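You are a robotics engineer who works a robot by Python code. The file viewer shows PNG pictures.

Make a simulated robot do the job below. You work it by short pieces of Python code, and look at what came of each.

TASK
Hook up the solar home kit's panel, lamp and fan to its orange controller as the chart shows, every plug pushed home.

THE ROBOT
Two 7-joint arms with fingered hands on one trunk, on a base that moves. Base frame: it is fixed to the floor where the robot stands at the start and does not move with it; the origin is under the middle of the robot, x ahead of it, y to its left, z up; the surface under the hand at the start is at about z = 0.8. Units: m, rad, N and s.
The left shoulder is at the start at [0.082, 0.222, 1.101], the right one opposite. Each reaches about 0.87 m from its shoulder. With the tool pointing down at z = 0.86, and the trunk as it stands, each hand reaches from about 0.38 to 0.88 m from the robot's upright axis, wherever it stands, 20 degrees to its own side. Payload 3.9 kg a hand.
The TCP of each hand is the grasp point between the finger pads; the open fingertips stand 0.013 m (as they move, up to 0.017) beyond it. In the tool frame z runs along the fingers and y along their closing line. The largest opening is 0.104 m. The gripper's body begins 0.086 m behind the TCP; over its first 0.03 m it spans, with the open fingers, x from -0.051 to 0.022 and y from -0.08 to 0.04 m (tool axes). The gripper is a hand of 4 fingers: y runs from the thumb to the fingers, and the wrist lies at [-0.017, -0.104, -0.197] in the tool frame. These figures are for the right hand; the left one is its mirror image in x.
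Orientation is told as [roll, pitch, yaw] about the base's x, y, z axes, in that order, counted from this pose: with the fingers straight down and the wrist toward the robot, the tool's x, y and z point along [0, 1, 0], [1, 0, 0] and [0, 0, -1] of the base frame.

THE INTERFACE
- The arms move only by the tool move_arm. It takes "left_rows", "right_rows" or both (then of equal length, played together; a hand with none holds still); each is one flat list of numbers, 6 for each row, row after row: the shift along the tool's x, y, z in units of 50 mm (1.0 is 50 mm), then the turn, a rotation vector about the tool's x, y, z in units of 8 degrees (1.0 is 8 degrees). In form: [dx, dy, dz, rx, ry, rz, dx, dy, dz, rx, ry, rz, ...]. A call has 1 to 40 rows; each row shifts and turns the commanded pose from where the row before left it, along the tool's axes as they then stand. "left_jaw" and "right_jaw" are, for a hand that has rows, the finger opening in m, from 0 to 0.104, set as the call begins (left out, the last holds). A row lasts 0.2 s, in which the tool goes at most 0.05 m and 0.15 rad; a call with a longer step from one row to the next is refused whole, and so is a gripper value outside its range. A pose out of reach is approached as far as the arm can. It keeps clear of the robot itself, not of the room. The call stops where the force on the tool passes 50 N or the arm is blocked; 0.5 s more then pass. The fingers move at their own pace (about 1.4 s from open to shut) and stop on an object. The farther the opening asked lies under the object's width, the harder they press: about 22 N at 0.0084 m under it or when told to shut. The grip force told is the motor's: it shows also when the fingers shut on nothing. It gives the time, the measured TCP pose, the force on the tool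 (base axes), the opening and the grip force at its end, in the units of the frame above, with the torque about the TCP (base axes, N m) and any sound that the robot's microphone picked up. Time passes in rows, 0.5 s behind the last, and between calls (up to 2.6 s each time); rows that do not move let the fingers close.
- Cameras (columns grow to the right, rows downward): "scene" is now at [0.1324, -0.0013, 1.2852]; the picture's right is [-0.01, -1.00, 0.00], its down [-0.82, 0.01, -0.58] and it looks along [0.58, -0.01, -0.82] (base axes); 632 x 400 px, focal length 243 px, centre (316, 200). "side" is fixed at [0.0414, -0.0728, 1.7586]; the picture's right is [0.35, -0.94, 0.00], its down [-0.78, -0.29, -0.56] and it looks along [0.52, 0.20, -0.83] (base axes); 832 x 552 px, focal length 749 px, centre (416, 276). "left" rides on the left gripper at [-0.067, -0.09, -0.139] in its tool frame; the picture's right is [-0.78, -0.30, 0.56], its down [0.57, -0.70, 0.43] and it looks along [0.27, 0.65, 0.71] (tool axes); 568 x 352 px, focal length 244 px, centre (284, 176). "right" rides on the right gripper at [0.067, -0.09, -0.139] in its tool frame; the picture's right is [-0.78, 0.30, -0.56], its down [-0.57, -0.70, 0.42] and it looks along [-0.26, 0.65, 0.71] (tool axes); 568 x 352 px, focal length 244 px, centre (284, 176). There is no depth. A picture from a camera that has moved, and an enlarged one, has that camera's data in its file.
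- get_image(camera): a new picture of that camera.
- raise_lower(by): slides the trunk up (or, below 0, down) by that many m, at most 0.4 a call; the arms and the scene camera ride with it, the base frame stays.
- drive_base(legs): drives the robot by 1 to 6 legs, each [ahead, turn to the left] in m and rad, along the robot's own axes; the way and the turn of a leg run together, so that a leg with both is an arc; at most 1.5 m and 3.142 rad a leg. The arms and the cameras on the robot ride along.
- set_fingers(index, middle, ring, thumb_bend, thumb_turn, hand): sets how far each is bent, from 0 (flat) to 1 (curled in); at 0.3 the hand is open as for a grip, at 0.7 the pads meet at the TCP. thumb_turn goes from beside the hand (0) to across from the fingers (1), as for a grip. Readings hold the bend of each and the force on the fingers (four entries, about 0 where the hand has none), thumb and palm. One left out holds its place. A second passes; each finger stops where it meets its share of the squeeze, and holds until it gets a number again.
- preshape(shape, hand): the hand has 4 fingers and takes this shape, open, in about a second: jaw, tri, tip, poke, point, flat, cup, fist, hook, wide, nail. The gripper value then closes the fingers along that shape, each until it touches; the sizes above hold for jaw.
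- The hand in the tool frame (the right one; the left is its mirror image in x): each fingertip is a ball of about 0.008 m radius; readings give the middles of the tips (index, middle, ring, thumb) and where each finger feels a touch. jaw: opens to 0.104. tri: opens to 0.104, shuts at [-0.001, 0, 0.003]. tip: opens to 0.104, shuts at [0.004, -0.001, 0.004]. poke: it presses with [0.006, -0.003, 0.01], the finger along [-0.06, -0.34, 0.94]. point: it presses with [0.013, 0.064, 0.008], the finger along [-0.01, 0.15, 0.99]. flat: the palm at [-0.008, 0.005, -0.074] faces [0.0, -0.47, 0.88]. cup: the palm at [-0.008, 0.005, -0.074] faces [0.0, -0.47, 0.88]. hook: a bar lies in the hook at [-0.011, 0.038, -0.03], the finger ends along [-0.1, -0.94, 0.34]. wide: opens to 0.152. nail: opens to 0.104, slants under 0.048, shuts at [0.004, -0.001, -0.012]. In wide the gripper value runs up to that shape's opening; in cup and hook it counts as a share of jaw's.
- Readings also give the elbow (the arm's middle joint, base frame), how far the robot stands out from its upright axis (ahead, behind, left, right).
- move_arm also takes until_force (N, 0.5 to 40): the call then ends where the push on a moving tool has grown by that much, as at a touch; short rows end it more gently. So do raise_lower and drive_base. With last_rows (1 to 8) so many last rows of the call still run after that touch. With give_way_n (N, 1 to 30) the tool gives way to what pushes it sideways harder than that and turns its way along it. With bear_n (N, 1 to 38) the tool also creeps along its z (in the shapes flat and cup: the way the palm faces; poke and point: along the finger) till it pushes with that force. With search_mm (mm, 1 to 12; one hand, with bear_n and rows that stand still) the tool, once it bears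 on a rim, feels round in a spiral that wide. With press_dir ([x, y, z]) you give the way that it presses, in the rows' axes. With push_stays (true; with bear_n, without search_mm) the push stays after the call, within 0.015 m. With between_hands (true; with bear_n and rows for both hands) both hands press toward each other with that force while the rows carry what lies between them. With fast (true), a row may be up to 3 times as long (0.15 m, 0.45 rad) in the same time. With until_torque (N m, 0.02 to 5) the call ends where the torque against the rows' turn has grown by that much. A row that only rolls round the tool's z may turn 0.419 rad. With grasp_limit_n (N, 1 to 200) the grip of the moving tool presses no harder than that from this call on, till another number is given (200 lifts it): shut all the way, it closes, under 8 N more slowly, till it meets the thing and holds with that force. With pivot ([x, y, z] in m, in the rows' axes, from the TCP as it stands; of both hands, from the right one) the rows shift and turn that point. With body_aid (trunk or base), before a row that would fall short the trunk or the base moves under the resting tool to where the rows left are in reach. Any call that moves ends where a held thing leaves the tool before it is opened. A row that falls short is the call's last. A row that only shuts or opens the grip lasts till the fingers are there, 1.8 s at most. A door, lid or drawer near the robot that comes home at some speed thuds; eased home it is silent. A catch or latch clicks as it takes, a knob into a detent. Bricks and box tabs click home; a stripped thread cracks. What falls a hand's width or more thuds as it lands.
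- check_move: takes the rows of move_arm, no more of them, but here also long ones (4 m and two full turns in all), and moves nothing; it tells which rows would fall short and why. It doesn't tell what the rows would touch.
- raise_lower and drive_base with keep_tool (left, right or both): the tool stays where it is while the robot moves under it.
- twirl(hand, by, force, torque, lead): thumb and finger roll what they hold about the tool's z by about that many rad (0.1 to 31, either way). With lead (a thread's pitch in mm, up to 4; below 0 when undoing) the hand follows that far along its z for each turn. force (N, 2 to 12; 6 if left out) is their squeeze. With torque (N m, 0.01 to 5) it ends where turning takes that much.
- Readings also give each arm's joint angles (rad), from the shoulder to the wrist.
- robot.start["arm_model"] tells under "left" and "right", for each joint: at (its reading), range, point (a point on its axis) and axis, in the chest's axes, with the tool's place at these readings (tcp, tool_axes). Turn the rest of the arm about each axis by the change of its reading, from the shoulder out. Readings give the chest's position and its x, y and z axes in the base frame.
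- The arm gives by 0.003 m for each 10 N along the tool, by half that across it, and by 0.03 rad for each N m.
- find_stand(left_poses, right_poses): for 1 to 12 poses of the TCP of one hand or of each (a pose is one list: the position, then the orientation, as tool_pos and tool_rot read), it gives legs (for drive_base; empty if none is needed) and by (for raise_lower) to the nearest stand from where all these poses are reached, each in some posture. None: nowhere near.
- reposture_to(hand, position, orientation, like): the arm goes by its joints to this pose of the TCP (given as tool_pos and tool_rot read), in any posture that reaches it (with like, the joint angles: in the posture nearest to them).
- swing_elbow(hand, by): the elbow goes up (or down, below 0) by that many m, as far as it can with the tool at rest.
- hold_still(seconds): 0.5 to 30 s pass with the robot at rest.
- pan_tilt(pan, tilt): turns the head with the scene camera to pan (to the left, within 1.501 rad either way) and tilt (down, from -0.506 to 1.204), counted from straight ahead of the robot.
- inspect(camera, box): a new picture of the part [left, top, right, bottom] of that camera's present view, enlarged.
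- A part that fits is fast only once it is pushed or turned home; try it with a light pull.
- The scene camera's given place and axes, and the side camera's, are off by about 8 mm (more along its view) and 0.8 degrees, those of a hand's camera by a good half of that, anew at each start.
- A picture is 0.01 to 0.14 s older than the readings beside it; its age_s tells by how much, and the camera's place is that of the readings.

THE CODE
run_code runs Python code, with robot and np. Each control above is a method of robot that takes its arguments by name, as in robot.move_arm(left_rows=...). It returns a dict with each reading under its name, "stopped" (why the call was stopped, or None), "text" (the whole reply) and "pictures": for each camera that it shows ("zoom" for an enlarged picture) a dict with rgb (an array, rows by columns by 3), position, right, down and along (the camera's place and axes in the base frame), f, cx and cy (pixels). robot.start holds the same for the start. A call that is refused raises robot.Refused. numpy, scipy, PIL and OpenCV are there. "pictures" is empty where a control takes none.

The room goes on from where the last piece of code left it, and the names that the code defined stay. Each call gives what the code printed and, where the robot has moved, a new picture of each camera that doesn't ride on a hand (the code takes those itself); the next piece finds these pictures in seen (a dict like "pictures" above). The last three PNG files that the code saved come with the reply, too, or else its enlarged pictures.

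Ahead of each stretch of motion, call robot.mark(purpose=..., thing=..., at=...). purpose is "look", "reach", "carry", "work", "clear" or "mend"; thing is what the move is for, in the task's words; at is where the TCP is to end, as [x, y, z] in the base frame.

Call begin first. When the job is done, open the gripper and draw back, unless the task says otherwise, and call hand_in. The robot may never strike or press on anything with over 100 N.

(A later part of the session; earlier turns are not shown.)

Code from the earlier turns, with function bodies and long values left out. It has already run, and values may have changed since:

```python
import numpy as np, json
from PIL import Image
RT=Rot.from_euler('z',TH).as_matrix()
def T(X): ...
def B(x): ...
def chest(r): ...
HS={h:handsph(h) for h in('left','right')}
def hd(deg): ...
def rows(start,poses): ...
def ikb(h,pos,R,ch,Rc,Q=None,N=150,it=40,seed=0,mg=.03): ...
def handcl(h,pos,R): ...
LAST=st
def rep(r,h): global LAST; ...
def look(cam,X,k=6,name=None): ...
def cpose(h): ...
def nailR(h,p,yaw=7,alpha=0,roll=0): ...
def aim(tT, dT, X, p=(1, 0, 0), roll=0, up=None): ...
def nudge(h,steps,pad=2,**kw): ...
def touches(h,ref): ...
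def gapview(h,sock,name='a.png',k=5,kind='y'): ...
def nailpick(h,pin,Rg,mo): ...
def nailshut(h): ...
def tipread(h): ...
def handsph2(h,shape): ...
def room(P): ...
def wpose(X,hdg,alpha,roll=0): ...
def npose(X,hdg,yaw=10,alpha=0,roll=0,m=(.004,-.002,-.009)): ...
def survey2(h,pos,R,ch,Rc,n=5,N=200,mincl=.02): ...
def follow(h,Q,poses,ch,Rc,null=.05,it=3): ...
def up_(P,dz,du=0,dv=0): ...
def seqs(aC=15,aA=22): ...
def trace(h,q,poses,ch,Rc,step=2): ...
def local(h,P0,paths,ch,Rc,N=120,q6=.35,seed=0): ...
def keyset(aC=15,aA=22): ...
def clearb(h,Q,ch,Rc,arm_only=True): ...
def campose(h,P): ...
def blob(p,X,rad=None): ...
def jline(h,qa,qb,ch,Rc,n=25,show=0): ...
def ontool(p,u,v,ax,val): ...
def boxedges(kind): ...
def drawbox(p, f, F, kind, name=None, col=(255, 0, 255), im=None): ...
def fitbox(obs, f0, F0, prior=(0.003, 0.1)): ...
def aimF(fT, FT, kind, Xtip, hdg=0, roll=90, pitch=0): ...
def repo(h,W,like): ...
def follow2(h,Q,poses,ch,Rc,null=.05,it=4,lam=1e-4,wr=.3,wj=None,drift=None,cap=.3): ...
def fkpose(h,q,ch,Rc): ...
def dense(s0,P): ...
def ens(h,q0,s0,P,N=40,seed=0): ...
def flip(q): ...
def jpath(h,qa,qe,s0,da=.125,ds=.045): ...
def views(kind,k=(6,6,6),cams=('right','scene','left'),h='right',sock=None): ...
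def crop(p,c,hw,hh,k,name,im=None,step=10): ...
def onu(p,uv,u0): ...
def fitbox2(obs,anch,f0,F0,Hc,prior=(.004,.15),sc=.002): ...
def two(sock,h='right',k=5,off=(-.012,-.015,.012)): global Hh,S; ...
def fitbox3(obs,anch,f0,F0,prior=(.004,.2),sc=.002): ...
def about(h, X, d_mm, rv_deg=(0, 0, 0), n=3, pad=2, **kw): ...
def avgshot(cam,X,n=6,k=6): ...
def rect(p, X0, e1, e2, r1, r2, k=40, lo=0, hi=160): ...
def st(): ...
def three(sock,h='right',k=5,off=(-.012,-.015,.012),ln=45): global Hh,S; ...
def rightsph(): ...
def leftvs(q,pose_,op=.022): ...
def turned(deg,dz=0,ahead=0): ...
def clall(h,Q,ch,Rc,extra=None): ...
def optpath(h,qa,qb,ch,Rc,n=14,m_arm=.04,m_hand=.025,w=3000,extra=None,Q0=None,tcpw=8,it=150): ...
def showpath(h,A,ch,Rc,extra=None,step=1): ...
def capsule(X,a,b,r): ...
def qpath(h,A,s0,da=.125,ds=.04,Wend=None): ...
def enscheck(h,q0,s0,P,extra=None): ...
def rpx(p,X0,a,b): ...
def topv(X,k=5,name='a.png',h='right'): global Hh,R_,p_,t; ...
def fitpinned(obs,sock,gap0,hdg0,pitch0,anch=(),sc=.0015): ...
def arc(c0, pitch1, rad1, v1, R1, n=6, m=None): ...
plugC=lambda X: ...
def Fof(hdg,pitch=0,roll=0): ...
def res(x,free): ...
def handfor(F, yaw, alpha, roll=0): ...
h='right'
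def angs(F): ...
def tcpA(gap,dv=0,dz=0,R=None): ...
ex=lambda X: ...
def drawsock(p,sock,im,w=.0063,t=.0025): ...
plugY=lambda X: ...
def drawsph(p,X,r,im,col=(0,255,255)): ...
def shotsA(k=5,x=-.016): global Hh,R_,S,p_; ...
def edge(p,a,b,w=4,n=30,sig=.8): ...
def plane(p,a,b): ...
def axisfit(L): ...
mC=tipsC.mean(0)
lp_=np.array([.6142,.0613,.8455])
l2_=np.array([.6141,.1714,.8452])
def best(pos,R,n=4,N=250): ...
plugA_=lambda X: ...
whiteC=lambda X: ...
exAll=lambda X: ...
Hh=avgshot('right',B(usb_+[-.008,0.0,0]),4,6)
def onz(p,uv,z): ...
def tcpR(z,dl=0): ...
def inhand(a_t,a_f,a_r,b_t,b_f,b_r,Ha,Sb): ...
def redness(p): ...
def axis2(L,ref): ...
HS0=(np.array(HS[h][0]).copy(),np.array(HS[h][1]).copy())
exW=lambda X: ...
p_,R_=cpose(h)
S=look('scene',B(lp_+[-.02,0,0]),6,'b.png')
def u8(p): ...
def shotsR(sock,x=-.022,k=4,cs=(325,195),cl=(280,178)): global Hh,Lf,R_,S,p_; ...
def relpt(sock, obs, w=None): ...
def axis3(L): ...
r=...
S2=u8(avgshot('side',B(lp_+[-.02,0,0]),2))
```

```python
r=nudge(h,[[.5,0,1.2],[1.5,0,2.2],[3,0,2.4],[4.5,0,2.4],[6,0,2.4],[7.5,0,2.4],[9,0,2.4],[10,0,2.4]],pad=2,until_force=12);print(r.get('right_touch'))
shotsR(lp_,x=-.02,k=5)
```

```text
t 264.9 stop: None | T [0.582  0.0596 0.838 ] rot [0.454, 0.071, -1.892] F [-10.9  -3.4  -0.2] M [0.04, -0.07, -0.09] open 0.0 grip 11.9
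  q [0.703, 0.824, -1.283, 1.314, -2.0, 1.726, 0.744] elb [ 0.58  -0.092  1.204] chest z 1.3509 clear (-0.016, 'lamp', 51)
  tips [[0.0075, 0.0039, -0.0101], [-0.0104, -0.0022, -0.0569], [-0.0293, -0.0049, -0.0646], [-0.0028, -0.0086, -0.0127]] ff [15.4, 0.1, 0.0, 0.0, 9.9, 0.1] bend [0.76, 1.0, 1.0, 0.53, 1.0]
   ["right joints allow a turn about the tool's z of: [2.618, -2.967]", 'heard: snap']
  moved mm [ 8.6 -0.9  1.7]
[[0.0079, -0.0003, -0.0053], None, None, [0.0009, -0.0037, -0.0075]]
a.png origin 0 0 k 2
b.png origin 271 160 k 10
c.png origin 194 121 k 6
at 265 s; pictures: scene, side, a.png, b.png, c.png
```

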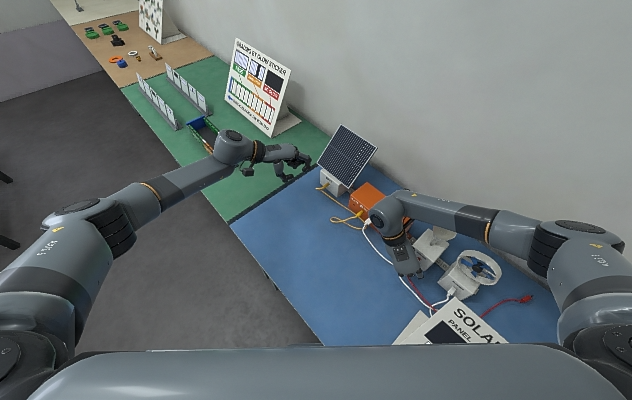

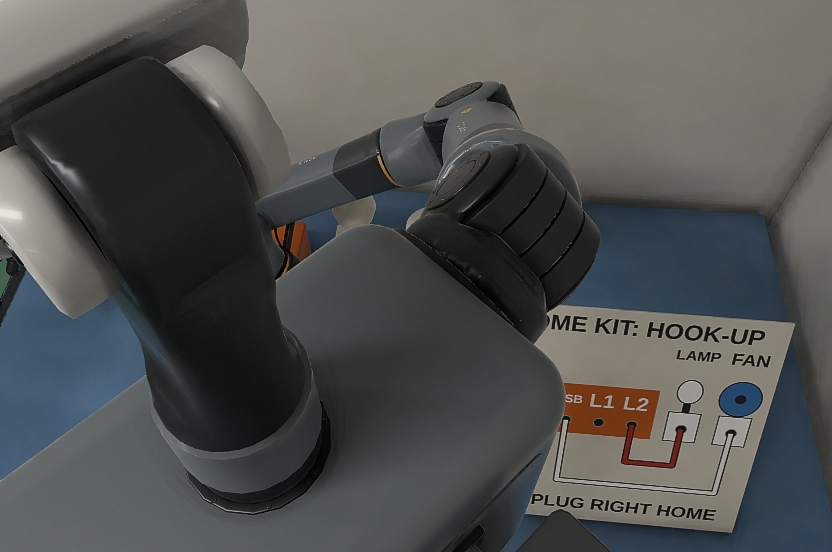

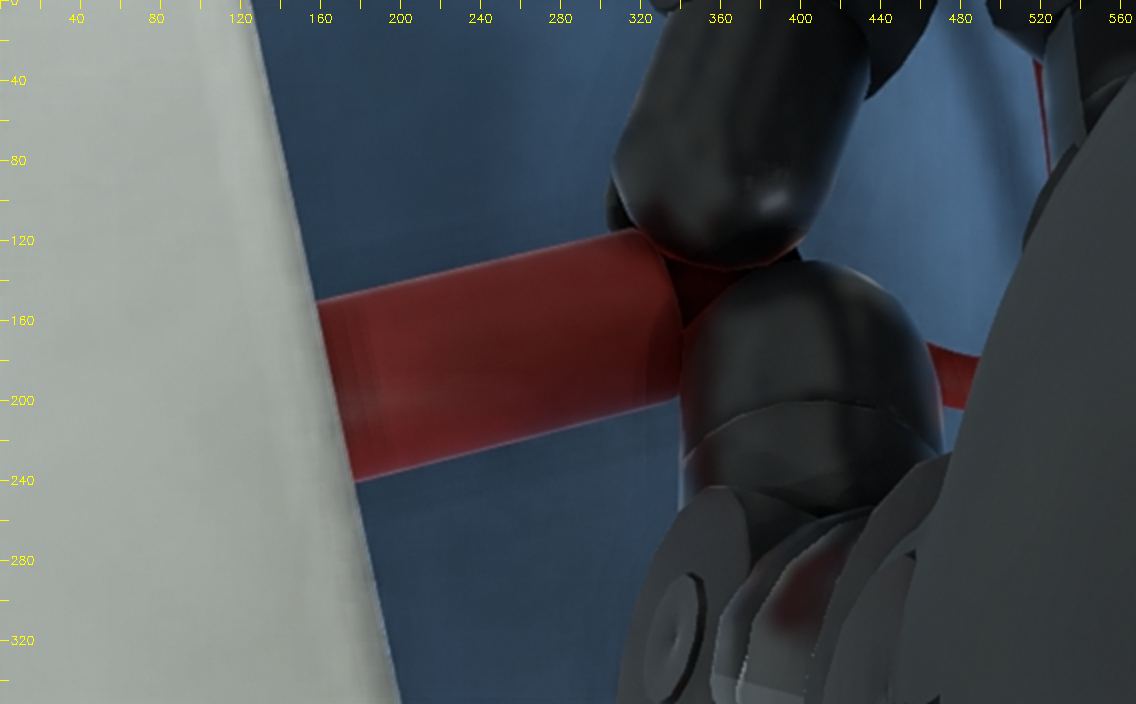

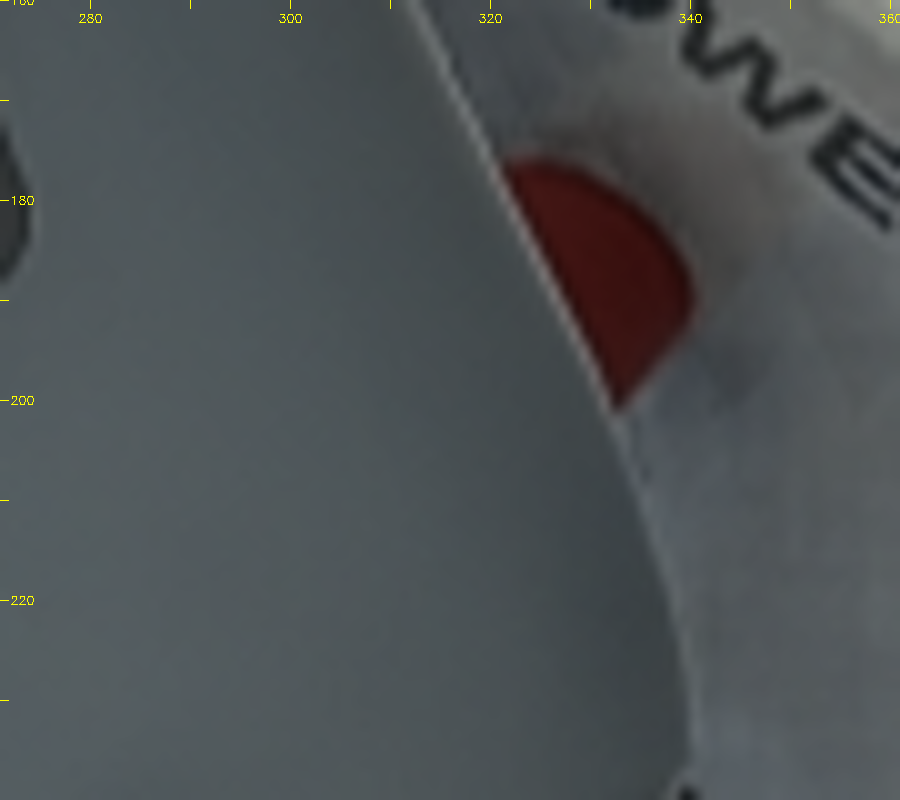

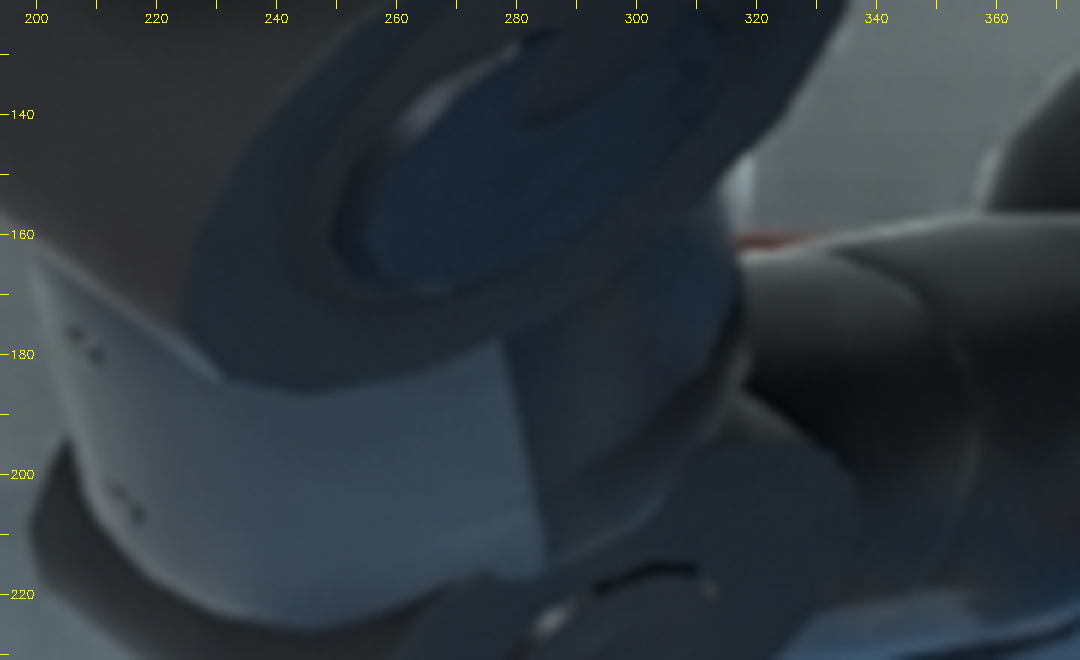

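```python
r=nudge(h,[[-3.5,0,0],[-7,0,0],[-9.5,0,0],[-11.5,0,0]],pad=3);print(r.get('right_touch'))
shotsR(lp_,x=-.02,k=5)
```

```text
t 266.4 stop: None | T [0.5818 0.0584 0.8364] rot [0.458, 0.074, -1.891] F [ 4.5 -1.6  1.3] M [0.0, 0.06, -0.08] open 0.0 grip 11.8
  q [0.702, 0.819, -1.283, 1.319, -2.005, 1.728, 0.759] elb [ 0.581 -0.09   1.202] chest z 1.3514 clear (-0.014, 'lamp', 51)
  tips [[0.0067, 0.0041, -0.0108], [-0.0104, -0.0022, -0.0569], [-0.0293, -0.0049, -0.0646], [-0.0021, -0.0109, -0.0123]] ff [13.6, 0.1, 0.1, 0.0, 9.1, 0.1] bend [0.76, 1.0, 1.0, 0.53, 1.0]
   ["right joints allow a turn about the tool's z of: [2.618, -2.967]"]
  moved mm [-2.9  1.2 -0.7]
[[0.0068, -0.0013, -0.0056], None, None, [0.001, -0.0051, -0.0082]]
a.png origin 0 0 k 2
b.png origin 271 160 k 10
c.png origin 194 121 k 6
at 266 s; pictures: scene, side, a.png, b.png, c.png
```

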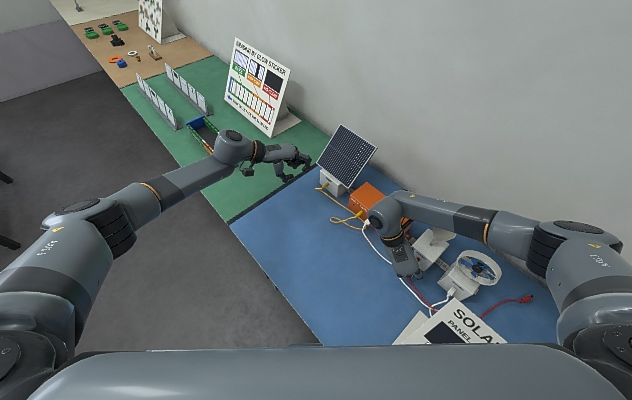

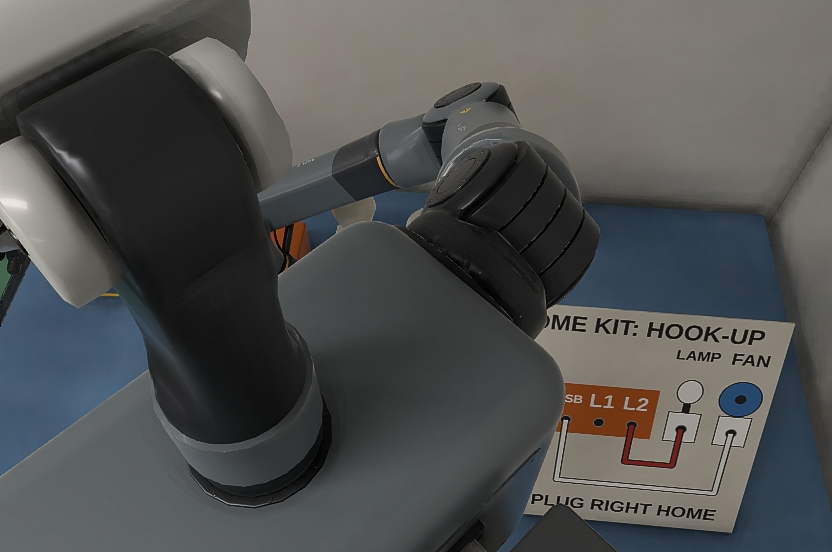

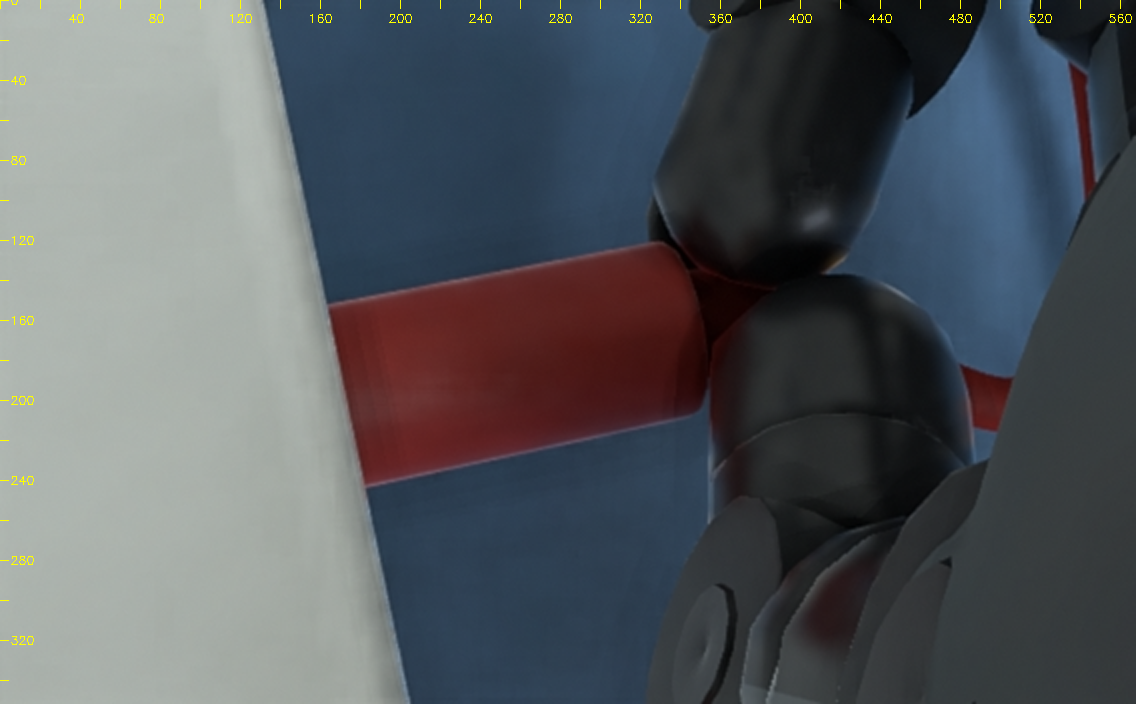

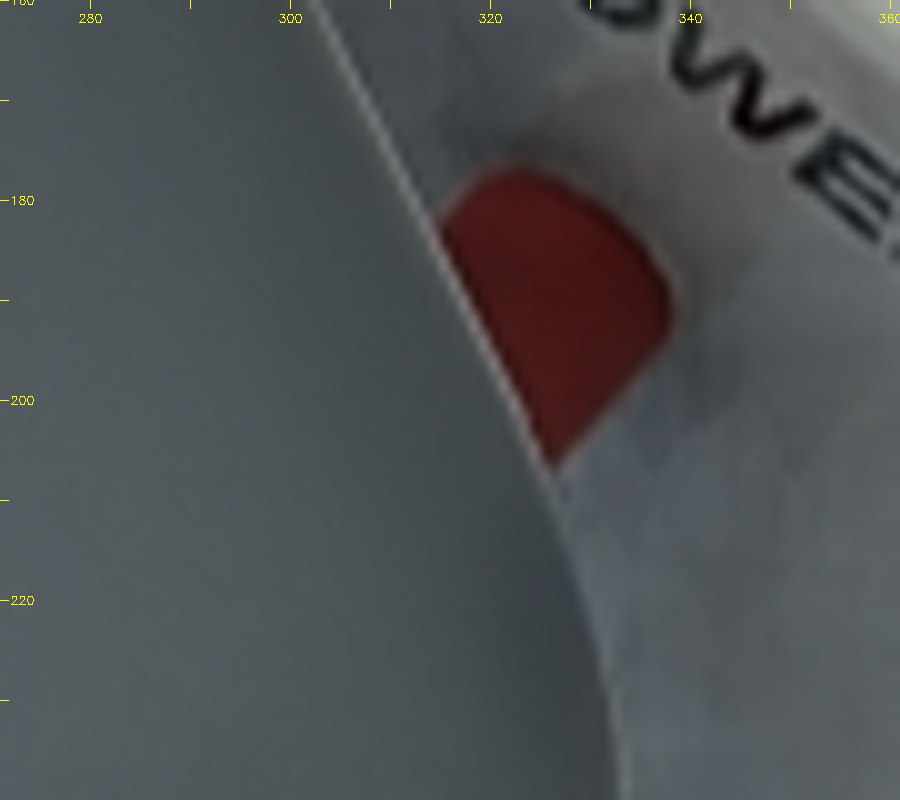

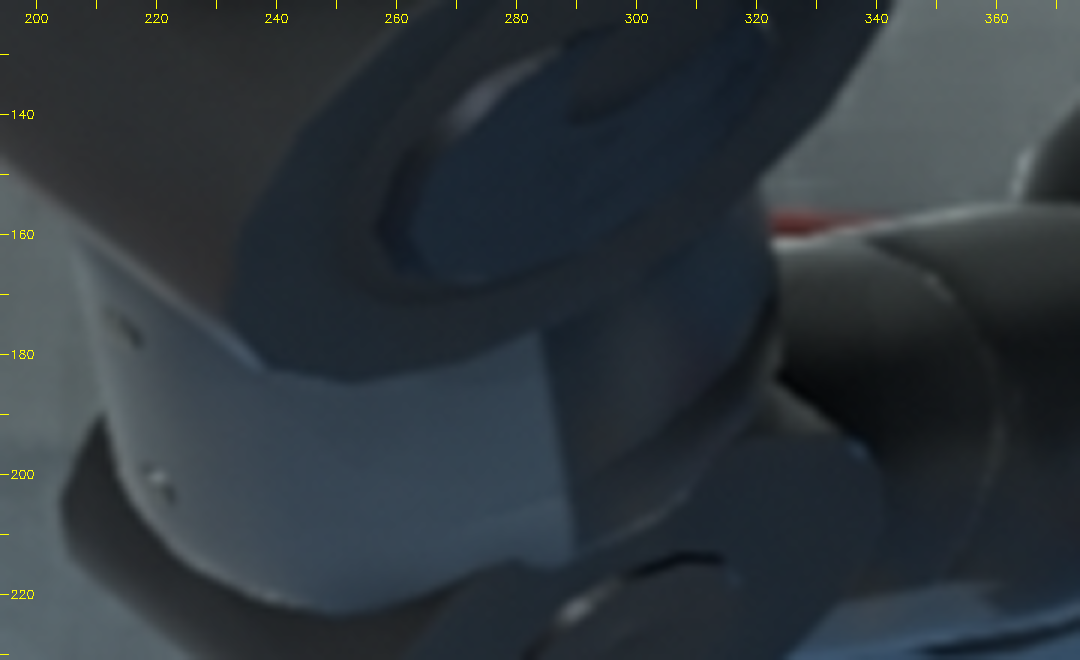

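```python
S=u8(avgshot('scene',B([.76,-.215,.806]),3));crop(S,(316,200),158,100,4,'a.png',step=20)
S1=u8(avgshot('scene',B([.65,-.12,.806]),2,2.5));Image.fromarray(S1['rgb']).resize((1264,800)).save('b.png')
p1=robot.get_image(camera='right')['pictures']['right'];p1['cam']='right'
Image.fromarray(np.asarray(p1['rgb'])).resize((1136,704)).save('c.png')
```

```text
a.png origin 158 100 k 4
at 266 s; pictures: a.png, b.png, c.png
```

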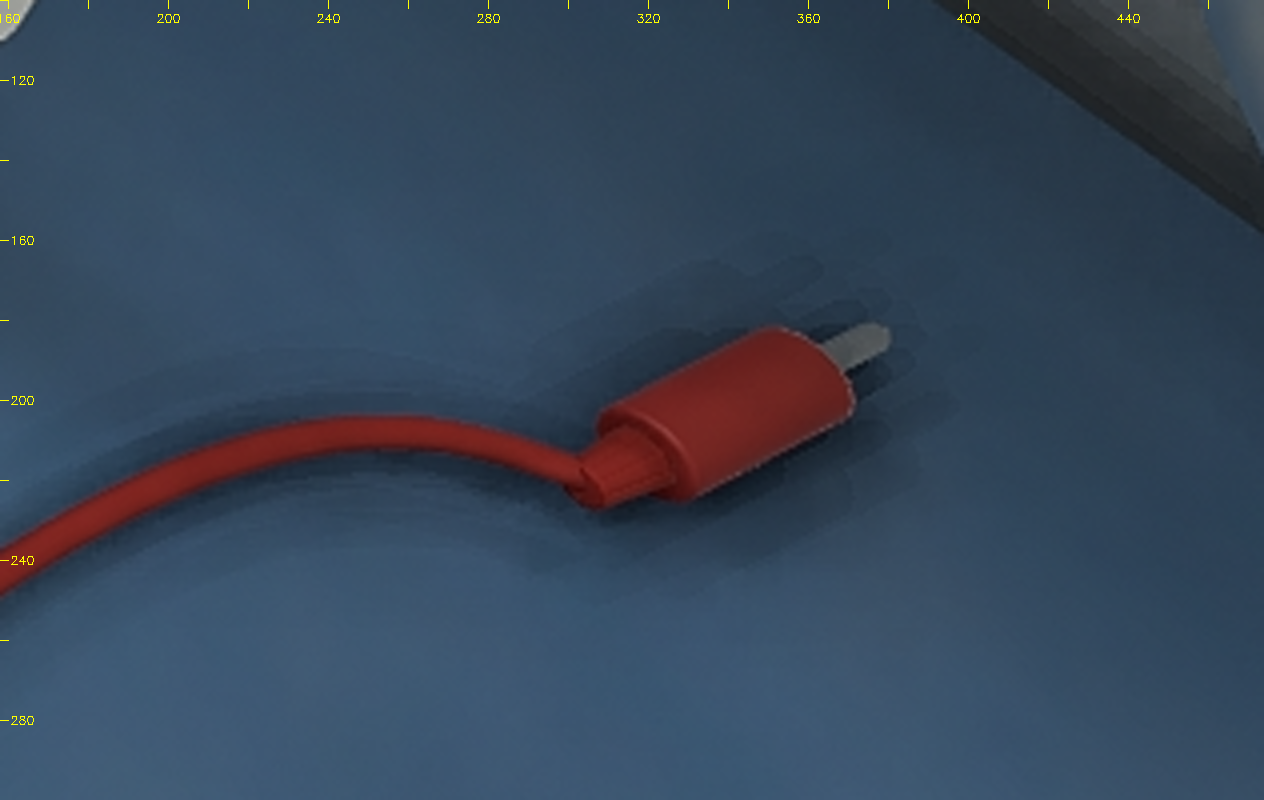

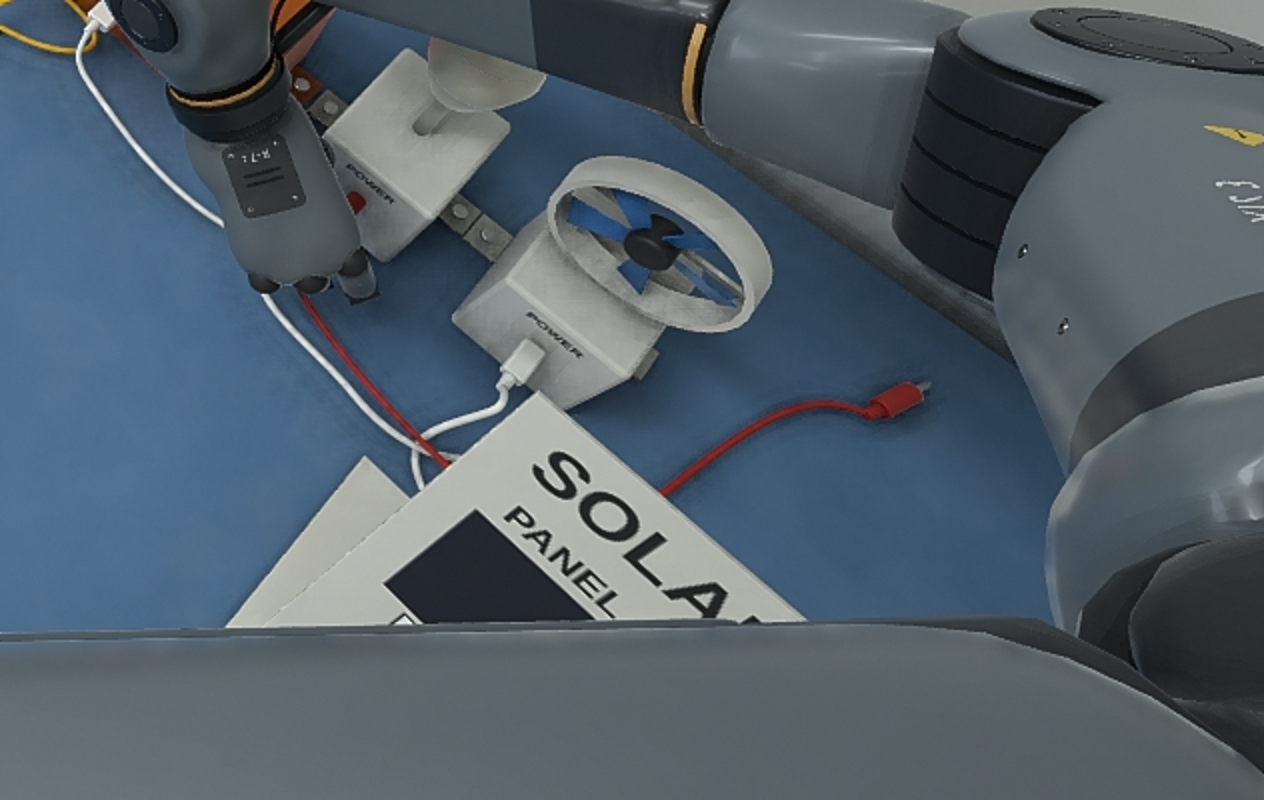

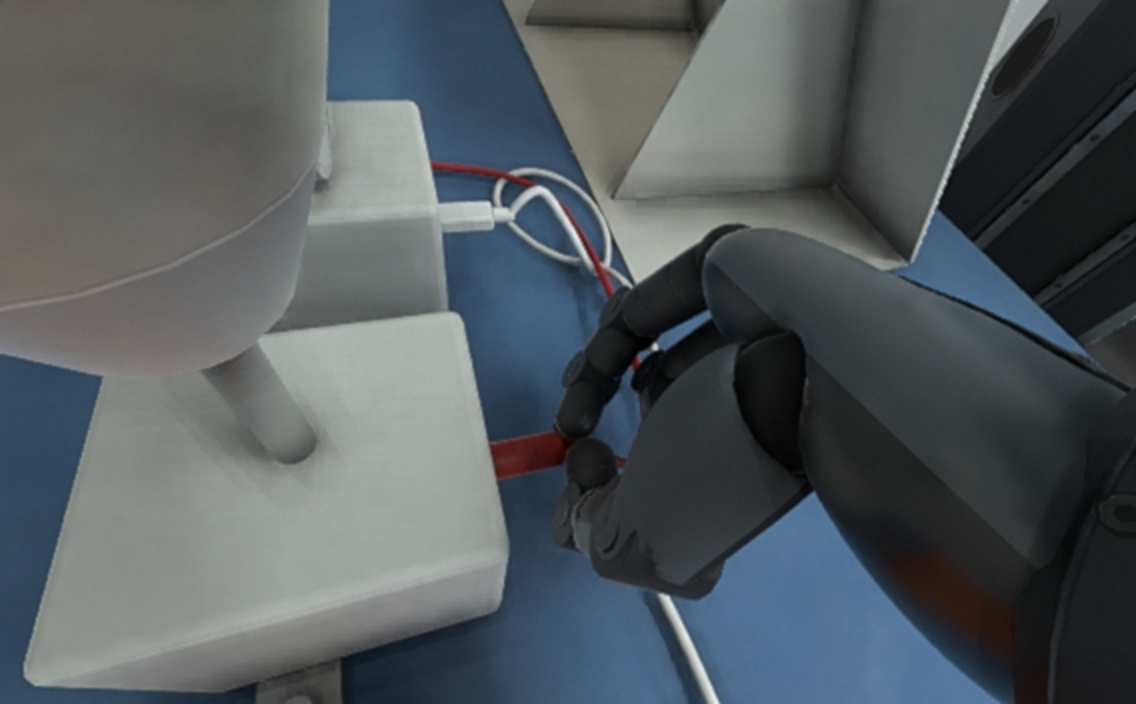

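```python
HS[h]=HS0
ch,Rc=chest(LAST)
pp=[onz(S,uv,.806) for uv in[(379.5,184),(361,193),(320,213.5),(305.5,220.5)]];print(np.round(pp,4),np.linalg.norm(np.diff(pp,axis=0),axis=1))
d=pp[0]-pp[3];hd1=np.degrees(np.arctan2(d[1],d[0]));print(hd1)
a1=d/np.linalg.norm(d);r1rear=pp[2];r1pin=r1rear-a1*.0078+[0,0,.0033]
for yaw,al,ro in[(22,16,-5),(22,18,-5)]:
    R=nailR(h,hd(hd1),yaw,al,ro);pos=B(r1pin)-R@mC;print(yaw,al,ro,handcl(h,pos,R));best(pos,R,3)
dT2=np.array([.72,-.545,.43]);dT2/=np.linalg.norm(dT2);tT2=np.array([.0018,-.0019,-.0092])+dT2*.047
lampP=lambda X:{'plugR':capsule(X,lp_,lp_+[-.037,0,0],.006),'cabR':capsule(X,lp_+[-.045,0,0],[.535,-.03,.84],.004)}
for dd in(dT2,np.array([.77,-.56,.3])/np.linalg.norm([.77,-.56,.3])):
  for ro in(8,0,-8,-15):
    pos,R=aim(np.array([.0018,-.0019,-.0092])+dd*.047,dd,l2_+[.015,0,0],roll=ro);C_,r_=HS[h];X=(C_@R.T+pos)@RT
    print(ro,handcl(h,pos,R),{k:round(float((d-r_).min()),3) for k,d in {**plugA_(X),**lampP(X)}.items()})
```

```text
[[ 0.7906 -0.2335  0.806 ]
 [ 0.7793 -0.229   0.806 ]
 [ 0.7543 -0.2193  0.806 ]
 [ 0.7456 -0.2159  0.806 ]] [0.0121 0.0268 0.0093]
-21.350456830677377
22 16 -5 [('table', 0.001), ('back', 0.015), ('fan', 0.034)]
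    [ 1.    0.14  2.25  1.35  1.34  0.96 -1.08] clear 0.033 ring margin 0.32
    [-0.01  0.9  -0.14  1.01 -2.55  1.65 -0.18] clear 0.015 back margin 0.31
    [ 0.73 -0.01  1.83  1.36  1.72  1.24 -1.09] clear 0.015 chart margin 0.39
    [ 0.93  0.14  2.27  0.95 -2.   -1.02  2.49] clear -0.011 ring margin 0.29
    [ 0.75  1.27 -1.85  1.36  1.58 -1.12 -2.72] clear -0.020 ring margin 0.28
    [ 0.38  1.27 -1.28  1.36  1.33 -1.32 -2.75] clear -0.020 ring margin 0.25
22 18 -5 [('table', 0.001), ('back', 0.02), ('fan', 0.03)]
    [ 1.    0.12  2.25  1.37  1.35  0.93 -1.06] clear 0.030 ring margin 0.32
    [-0.02  0.91 -0.16  1.03 -2.55  1.64 -0.14] clear 0.020 back margin 0.31
    [ 0.13  1.11 -0.65  0.99 -2.15  1.48 -0.01] clear 0.013 back margin 0.53
    [ 0.91  0.1   2.21  0.98 -1.93 -1.02  2.5 ] clear -0.018 ring margin 0.36
    [ 0.39  1.27 -1.31  1.38  1.3  -1.31 -2.7 ] clear -0.027 ring margin 0.30
    [ 0.99  1.19 -2.23  1.37  1.74 -0.96 -2.68] clear -0.027 ring margin 0.32
8 [('ctrl', 0.009), ('table', 0.033), ('lamp', 0.055)] {'plugA': 0.039, 'plugR': 0.057, 'cabR': 0.057}
0 [('ctrl', 0.009), ('table', 0.036), ('lamp', 0.055)] {'plugA': 0.035, 'plugR': 0.061, 'cabR': 0.06}
-8 [('ctrl', 0.006), ('table', 0.039), ('lamp', 0.056)] {'plugA': 0.028, 'plugR': 0.065, 'cabR': 0.065}
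-15 [('ctrl', 0.006), ('table', 0.04), ('lamp', 0.057)] {'plugA': 0.02, 'plugR': 0.07, 'cabR': 0.07}
8 [('ctrl', 0.006), ('table', 0.034), ('lamp', 0.054)] {'plugA': 0.038, 'plugR': 0.056, 'cabR': 0.056}
0 [('ctrl', 0.002), ('table', 0.037), ('lamp', 0.054)] {'plugA': 0.034, 'plugR': 0.061, 'cabR': 0.061}
-8 [('ctrl', 0.0), ('table', 0.04), ('lamp', 0.055)] {'plugA': 0.025, 'plugR': 0.066, 'cabR': 0.066}
-15 [('ctrl', 0.0), ('table', 0.039), ('lamp', 0.056)] {'plugA': 0.018, 'plugR': 0.07, 'cabR': 0.071}
at 266 s; pictures: none, as the robot has not moved
```

```python
def swivel(pos,R,qs):
    Q,ok=ikb(h,pos,R,ch,Rc,Q=qs);c_,k_,E_=clearb(h,Q,ch,Rc);return ' | '.join('q3 %.2f %.3f %s'%(q[2],c,k) for q,c,k,o in zip(Q,c_,k_,ok) if o)
qs=[[-.02,.91,-.16,1.03,-2.55,1.64,-.14],[.13,1.11,-.65,.99,-2.15,1.48,0],[.35,1.2,-1.1,1.0,-1.8,1.35,0],[.6,1.2,-1.6,1.0,-1.5,1.2,0]]
for yaw in(10,16,22):
  for al in(16,20,24):
    ro=-5;R=nailR(h,hd(hd1),yaw,al,ro);pos=B(r1pin)-R@mC;print(yaw,al,ro,handcl(h,pos,R),swivel(pos,R,qs))
R=nailR(h,hd(hd1),16,20,-5);pos=B(r1pin)-R@mC;C_,r_=HS[h];X=(C_@R.T+pos)@RT;D=room(X)
for k in('fan','back','ring'): i=(D[k]-r_).argmin();print(k,i,C_[i],r_[i],X[i].round(3))
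```

```text
10 16 -5 [('table', -0.0), ('back', 0.022), ('ring', 0.022)] q3 -0.23 0.016 ring | q3 -0.71 0.014 ring | q3 -1.17 0.014 ring | q3 -1.67 0.014 ring
10 20 -5 [('table', -0.0), ('ring', 0.013), ('fan', 0.019)] q3 -0.25 0.004 ring | q3 -0.73 0.003 ring | q3 -1.19 0.002 ring | q3 -1.69 0.002 ring
10 24 -5 [('table', -0.0), ('ring', 0.004), ('fan', 0.011)] q3 -0.27 -0.008 ring | q3 -0.75 -0.009 ring | q3 -1.21 -0.010 ring | q3 -1.72 -0.010 ring
16 16 -5 [('table', 0.0), ('back', 0.018), ('fan', 0.029)] q3 -0.20 0.021 back | q3 -0.68 0.015 back | q3 -1.14 0.012 back | q3 -1.64 0.011 back
16 20 -5 [('table', 0.0), ('ring', 0.02), ('fan', 0.023)] q3 -0.21 0.014 ring | q3 -0.69 0.013 ring | q3 -1.16 0.012 ring | q3 -1.66 0.012 ring
16 24 -5 [('table', 0.0), ('ring', 0.011), ('fan', 0.016)] q3 -0.23 0.002 ring | q3 -0.71 0.001 ring | q3 -1.18 0.000 ring | q3 -1.69 -0.000 ring
22 16 -5 [('table', 0.001), ('back', 0.015), ('fan', 0.034)] q3 -0.16 0.015 back | q3 -0.64 0.008 back | q3 -1.11 0.006 back | q3 -1.61 0.005 back
22 20 -5 [('table', 0.001), ('back', 0.025), ('fan', 0.027)] q3 -0.17 0.023 ring | q3 -0.66 0.017 back | q3 -1.13 0.014 back | q3 -1.63 0.013 back
22 24 -5 [('table', 0.001), ('ring', 0.018), ('fan', 0.021)] q3 -0.18 0.011 ring | q3 -0.67 0.010 ring | q3 -1.15 0.009 ring | q3 -1.66 0.009 ring
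fan 15 [-0.017 -0.05  -0.125] 0.036 [ 0.726 -0.144  0.908]
back 16 [ 0.07  -0.098 -0.148] 0.016 [ 0.813 -0.149  0.961]
ring 14 [-0.017 -0.071 -0.153] 0.04 [ 0.731 -0.122  0.934]
at 266 s; pictures: none, as the robot has not moved
```

```python
Rr=nailR(h,hd(hd1),24,20,-3);pr_=B(r1pin)-Rr@mC;ph=pr_+B([-.004,-.008,.035])
print(handcl(h,pr_,Rr),swivel(pr_,Rr,qs));print(handcl(h,ph,Rr),swivel(ph,Rr,qs))
s0=cpose(h);q0=np.array(LAST['right_joint angles'])
pl=s0[0]+B([-.025,0,.05]);ql=ikb(h,pl,s0[1],ch,Rc,Q=[q0])[0][0];print(handcl(h,pl,s0[1]),clearb(h,ql[None],ch,Rc)[:2])
exAll=lambda X:{**plugC(X),**plugA_(X),**lampP(X)}
qh=ikb(h,ph,Rr,ch,Rc,Q=[[.05,1.15,-.6,1.1,-2.15,1.5,0]])[0][0]
qm=np.array([.2,1.7,-1.1,1.85,-1.5,1.15,0.])
Q0=np.r_[np.linspace(ql,qm,8)[1:],np.linspace(qm,qh,9)[1:-1]]
A=optpath(h,ql,qh,ch,Rc,n=14,m_arm=.045,m_hand=.04,extra=exAll,Q0=Q0,tcpw=20);showpath(h,A,ch,Rc,exAll,1)
P=qpath(h,A,(pl,s0[1]),da=.12,ds=.04);H=enscheck(h,ql,(pl,s0[1]),P,exAll)
d_,ks=clall(h,H.reshape(-1,7),ch,Rc,exAll);i=np.unravel_index(d_.argmin(),d_.shape);print('min all',d_.min(),i[1],ks[i[2]])
```

```text
[('table', -0.0), ('back', 0.027), ('ring', 0.028)] q3 -0.13 0.024 ring | q3 -0.63 0.018 back | q3 -1.10 0.015 back | q3 -1.62 0.014 back
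[('back', 0.031), ('ring', 0.031), ('table', 0.035)] q3 -0.09 0.028 back | q3 -0.59 0.020 back | q3 -1.09 0.017 back | q3 -1.62 0.017 back
[('lamp', 0.043), ('ctrl', 0.063), ('bulb', 0.068)] (array([0.0737]), ['bulb'])
0 [0.555 0.059 0.887] [ 0.72  0.9  -1.26  1.53 -1.95  1.82  0.88] arm 0.074 bulb hand 0.043 lamp
1 [0.558 0.033 0.892] [ 0.65  0.99 -1.2   1.62 -1.95  1.81  0.81] arm 0.065 bulb hand 0.042 lamp
2 [0.561 0.007 0.899] [ 0.58  1.08 -1.14  1.7  -1.94  1.8   0.75] arm 0.054 bulb hand 0.044 bulb
3 [ 0.563 -0.019  0.906] [ 0.51  1.17 -1.09  1.78 -1.94  1.79  0.69] arm 0.045 bulb hand 0.043 bulb
4 [ 0.565 -0.047  0.914] [ 0.43  1.26 -1.04  1.85 -1.94  1.78  0.63] arm 0.044 bulb hand 0.047 ring
5 [ 0.567 -0.079  0.917] [ 0.35  1.34 -1.    1.89 -1.94  1.76  0.56] arm 0.044 bulb hand 0.042 ring
6 [ 0.567 -0.114  0.914] [ 0.26  1.4  -0.96  1.9  -1.93  1.74  0.5 ] arm 0.045 bulb hand 0.041 ring
7 [ 0.566 -0.149  0.913] [ 0.18  1.45 -0.92  1.9  -1.92  1.72  0.44] arm 0.049 chart hand 0.040 ring
8 [ 0.569 -0.185  0.914] [ 0.09  1.51 -0.88  1.89 -1.91  1.69  0.37] arm 0.045 ring hand 0.038 ring
9 [ 0.59  -0.215  0.915] [ 0.01  1.56 -0.83  1.84 -1.9   1.65  0.32] arm 0.047 ring hand 0.038 ring
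10 [ 0.618 -0.234  0.917] [-0.05  1.6  -0.77  1.77 -1.89  1.61  0.26] arm 0.051 ring hand 0.038 ring
11 [ 0.649 -0.246  0.911] [-0.08  1.58 -0.71  1.67 -1.89  1.57  0.21] arm 0.047 ring hand 0.039 ring
12 [ 0.677 -0.249  0.9  ] [-0.1   1.53 -0.65  1.56 -1.9   1.54  0.17] arm 0.045 ring hand 0.039 ring
13 [ 0.702 -0.246  0.885] [-0.11  1.47 -0.59  1.46 -1.93  1.51  0.13] arm 0.044 ring hand 0.040 ring
14 [ 0.721 -0.241  0.865] [-0.1   1.39 -0.55  1.36 -1.98  1.47  0.09] arm 0.037 back hand 0.038 ring
15 [ 0.742 -0.226  0.831] [ 0.    1.23 -0.55  1.18 -2.1   1.49  0.07] arm 0.021 back hand 0.031 back
rows 14 end [ 0.52  1.4  -1.45  1.18 -1.64  1.2   0.15] sd [0.17 0.03 0.28 0.   0.13 0.08 0.01] arm clearance min/10%/median 0.017 0.017 0.017 back max step 0.08
min all 0.016701369752025227 18 back
at 266 s; pictures: none, as the robot has not moved
```

```python
robot.mark(purpose='clear',thing="lamp's red plug",at=[float(x) for x in pl])
r=nudge(h,[[2.5,0,0],[2.5,0,0],[2.5,0,0],[0,0,7],[-9,0,25],[-22,0,50]],pad=0,right_jaw=0.016)
Hh=u8(avgshot('right',B(lp_+[-.012,0.0,0]),3,6));crop(Hh,(284,176),284,176,2,'a.png',step=20)
Lf=u8(avgshot('left',B(lp_+[-.012,0,0]),3,6));crop(Lf,(284,176),190,120,3,'b.png',step=20)
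print(T(np.array(Hh['position']))-lp_)
```

```text
t 268.1 stop: None | T [0.5556 0.061  0.8864] rot [0.457, 0.076, -1.887] F [-0.2 -0.5  0.4] M [0.02, -0.03, -0.01] open 0.0159 grip 0.0
  q [0.723, 0.897, -1.258, 1.527, -1.951, 1.817, 0.866] elb [ 0.592 -0.103  1.221] chest z 1.3504 clear (0.042, 'lamp', 48)
  tips [[0.009, 0.0143, -0.0121], [-0.0115, -0.0043, -0.0464], [-0.0298, -0.0078, -0.0544], [0.0001, -0.0162, -0.0131]] ff [0.0, 0.1, 0.0, 0.0, 0.1, 0.0] bend [0.73, 0.93, 0.95, 0.5, 1.0]
   ["right joints allow a turn about the tool's z of: [2.618, -3.142]"]
  moved mm [-23.9   2.3  48.2]
a.png origin 0 0 k 2
b.png origin 94 56 k 3
[-0.0152  0.0649  0.1999]
at 268 s; pictures: scene, side, a.png, b.png
```

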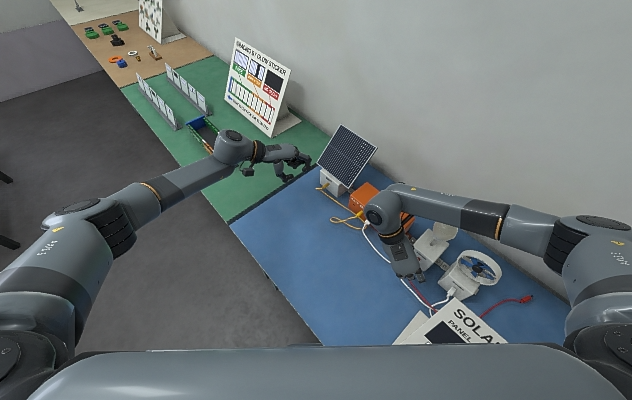

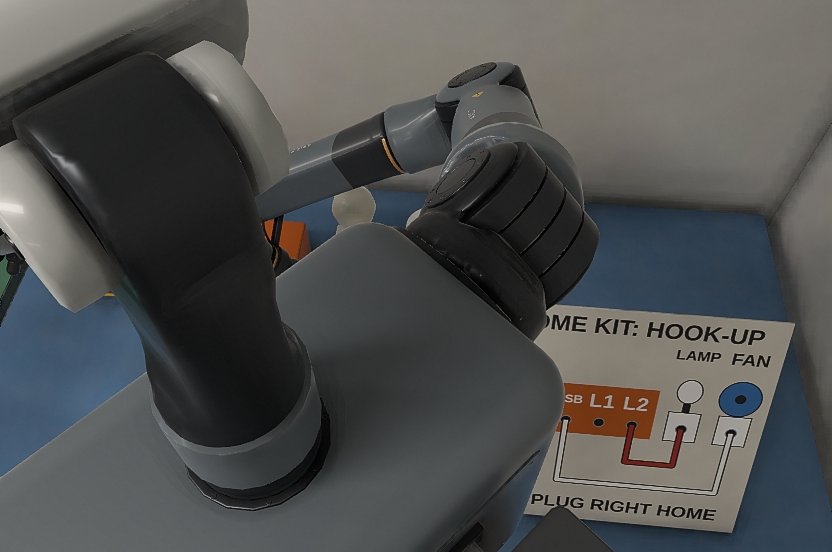

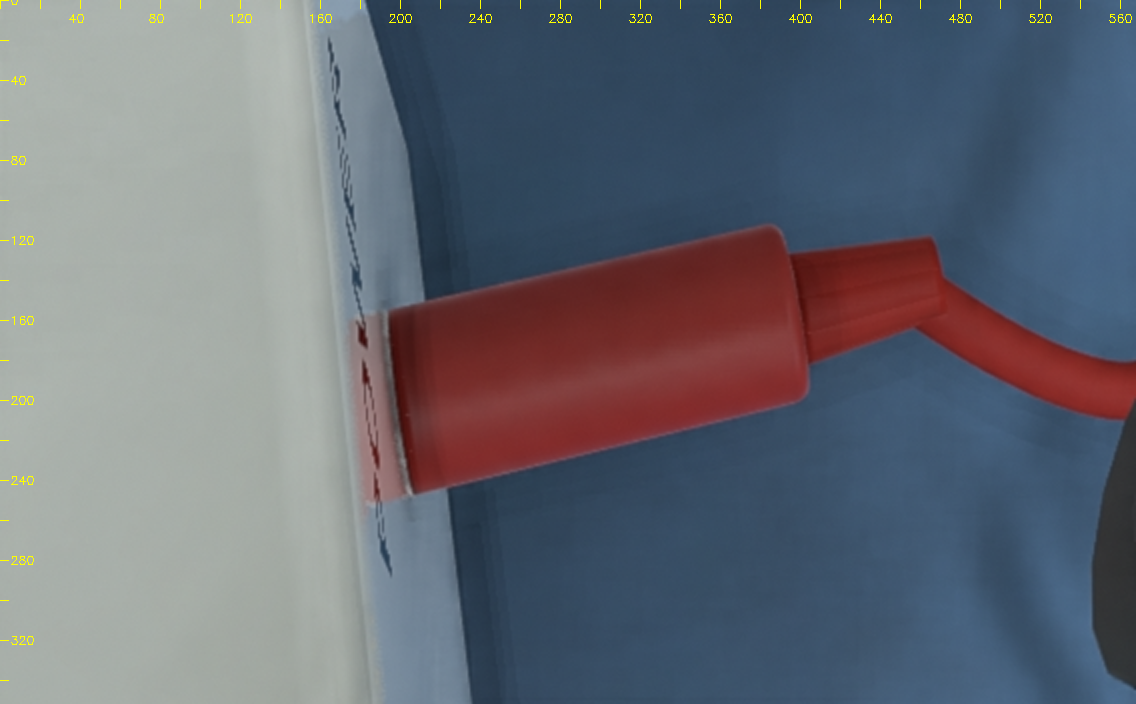

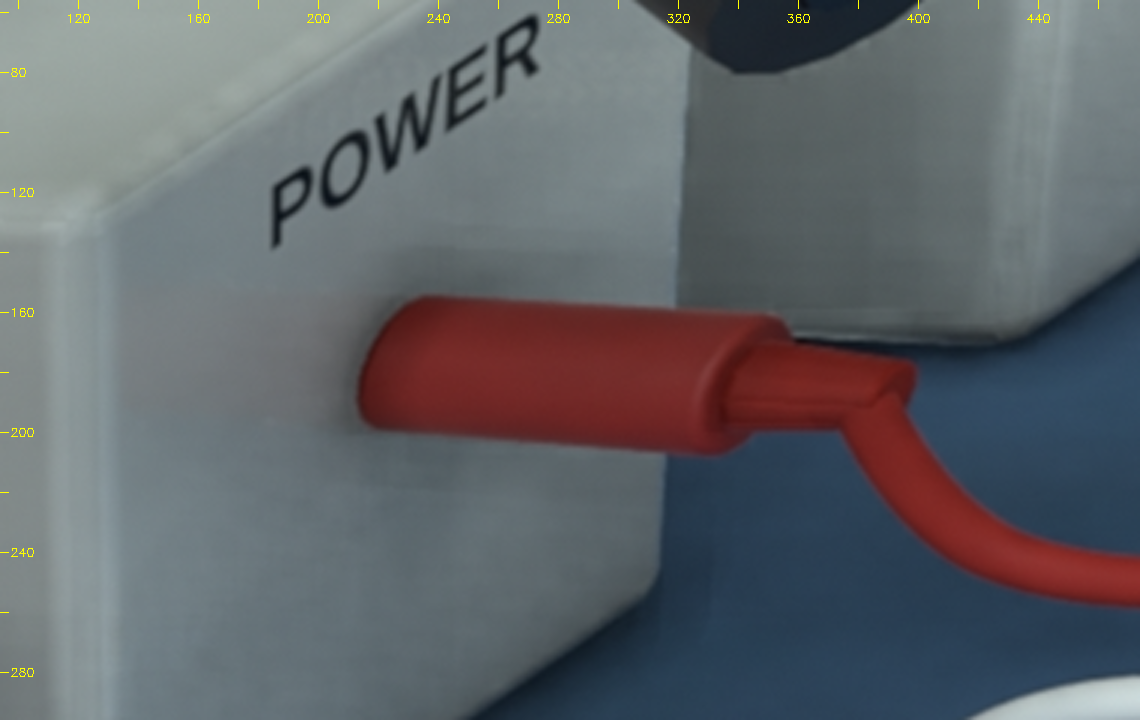

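```python
ch,Rc=chest(LAST);s0=cpose(h);q0=np.array(LAST['right_joint angles'])
A[0]=q0;P=qpath(h,A,s0,da=.12,ds=.04);print([T(p).round(3).tolist() for p,R in P[-4:]])
Pk=P[:-2]+[((P[-3][0]*.5+P[-2][0]*.5),P[-2][1])]
H=enscheck(h,q0,s0,Pk,exAll);d_,ks=clall(h,H.reshape(-1,7),ch,Rc,exAll);i=np.unravel_index(d_.argmin(),d_.shape);print('min all',d_.min(),i[1],ks[i[2]])
assert d_.min()>.022
robot.mark(purpose='reach',thing="controller's red plug",at=[float(x) for x in pr_])
r=robot.move_arm(right_rows=rows(s0,Pk)+[0.]*6);rep(r,h)
p_,R_=cpose(h);print('off',(T(p_-Pk[-1][0])*1e3).round(1))
H0=look('right',B(r1rear),4,'a.png')
p1=robot.get_image(camera='right')['pictures']['right'];p1['cam']='right'
Image.fromarray(np.asarray(p1['rgb'])).resize((1136,704)).save('b.png')
Lf=look('left',B([.76,-.12,.98]),3,'c.png')
```

```text
[[0.682, -0.249, 0.896], [0.712, -0.245, 0.874], [0.734, -0.235, 0.846], [0.741, -0.227, 0.831]]
rows 13 end [ 0.52  1.54 -1.47  1.36 -1.64  1.19  0.19] sd [0.2  0.03 0.29 0.   0.09 0.08 0.01] arm clearance min/10%/median 0.034 0.034 0.034 back max step 0.07
min all 0.03411214586283089 18 back
t 271.2 stop: None | T [ 0.7211 -0.2459  0.8623] rot [0.33, 0.083, -2.044] F [-0.8 -0.2  0. ] M [-0.04, 0.02, -0.01] open 0.0159 grip 0.1
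  q [0.351, 1.545, -1.251, 1.361, -1.7, 1.241, 0.169] elb [ 0.578 -0.265  1.324] chest z 1.3504 clear (0.035, 'back', 18)
  tips [[0.009, 0.0143, -0.0121], [-0.0115, -0.0043, -0.0464], [-0.0298, -0.0078, -0.0544], [0.0001, -0.0162, -0.0131]] ff [0.0, 0.1, 0.1, 0.0, 0.1, 0.0] bend [0.73, 0.93, 0.95, 0.5, 1.0]
   ["right joints allow a turn about the tool's z of: [3.84, -1.571]"]
off [ 0.3 -4.6  1.1]
at 271 s; pictures: scene, side, a.png, b.png, c.png
```

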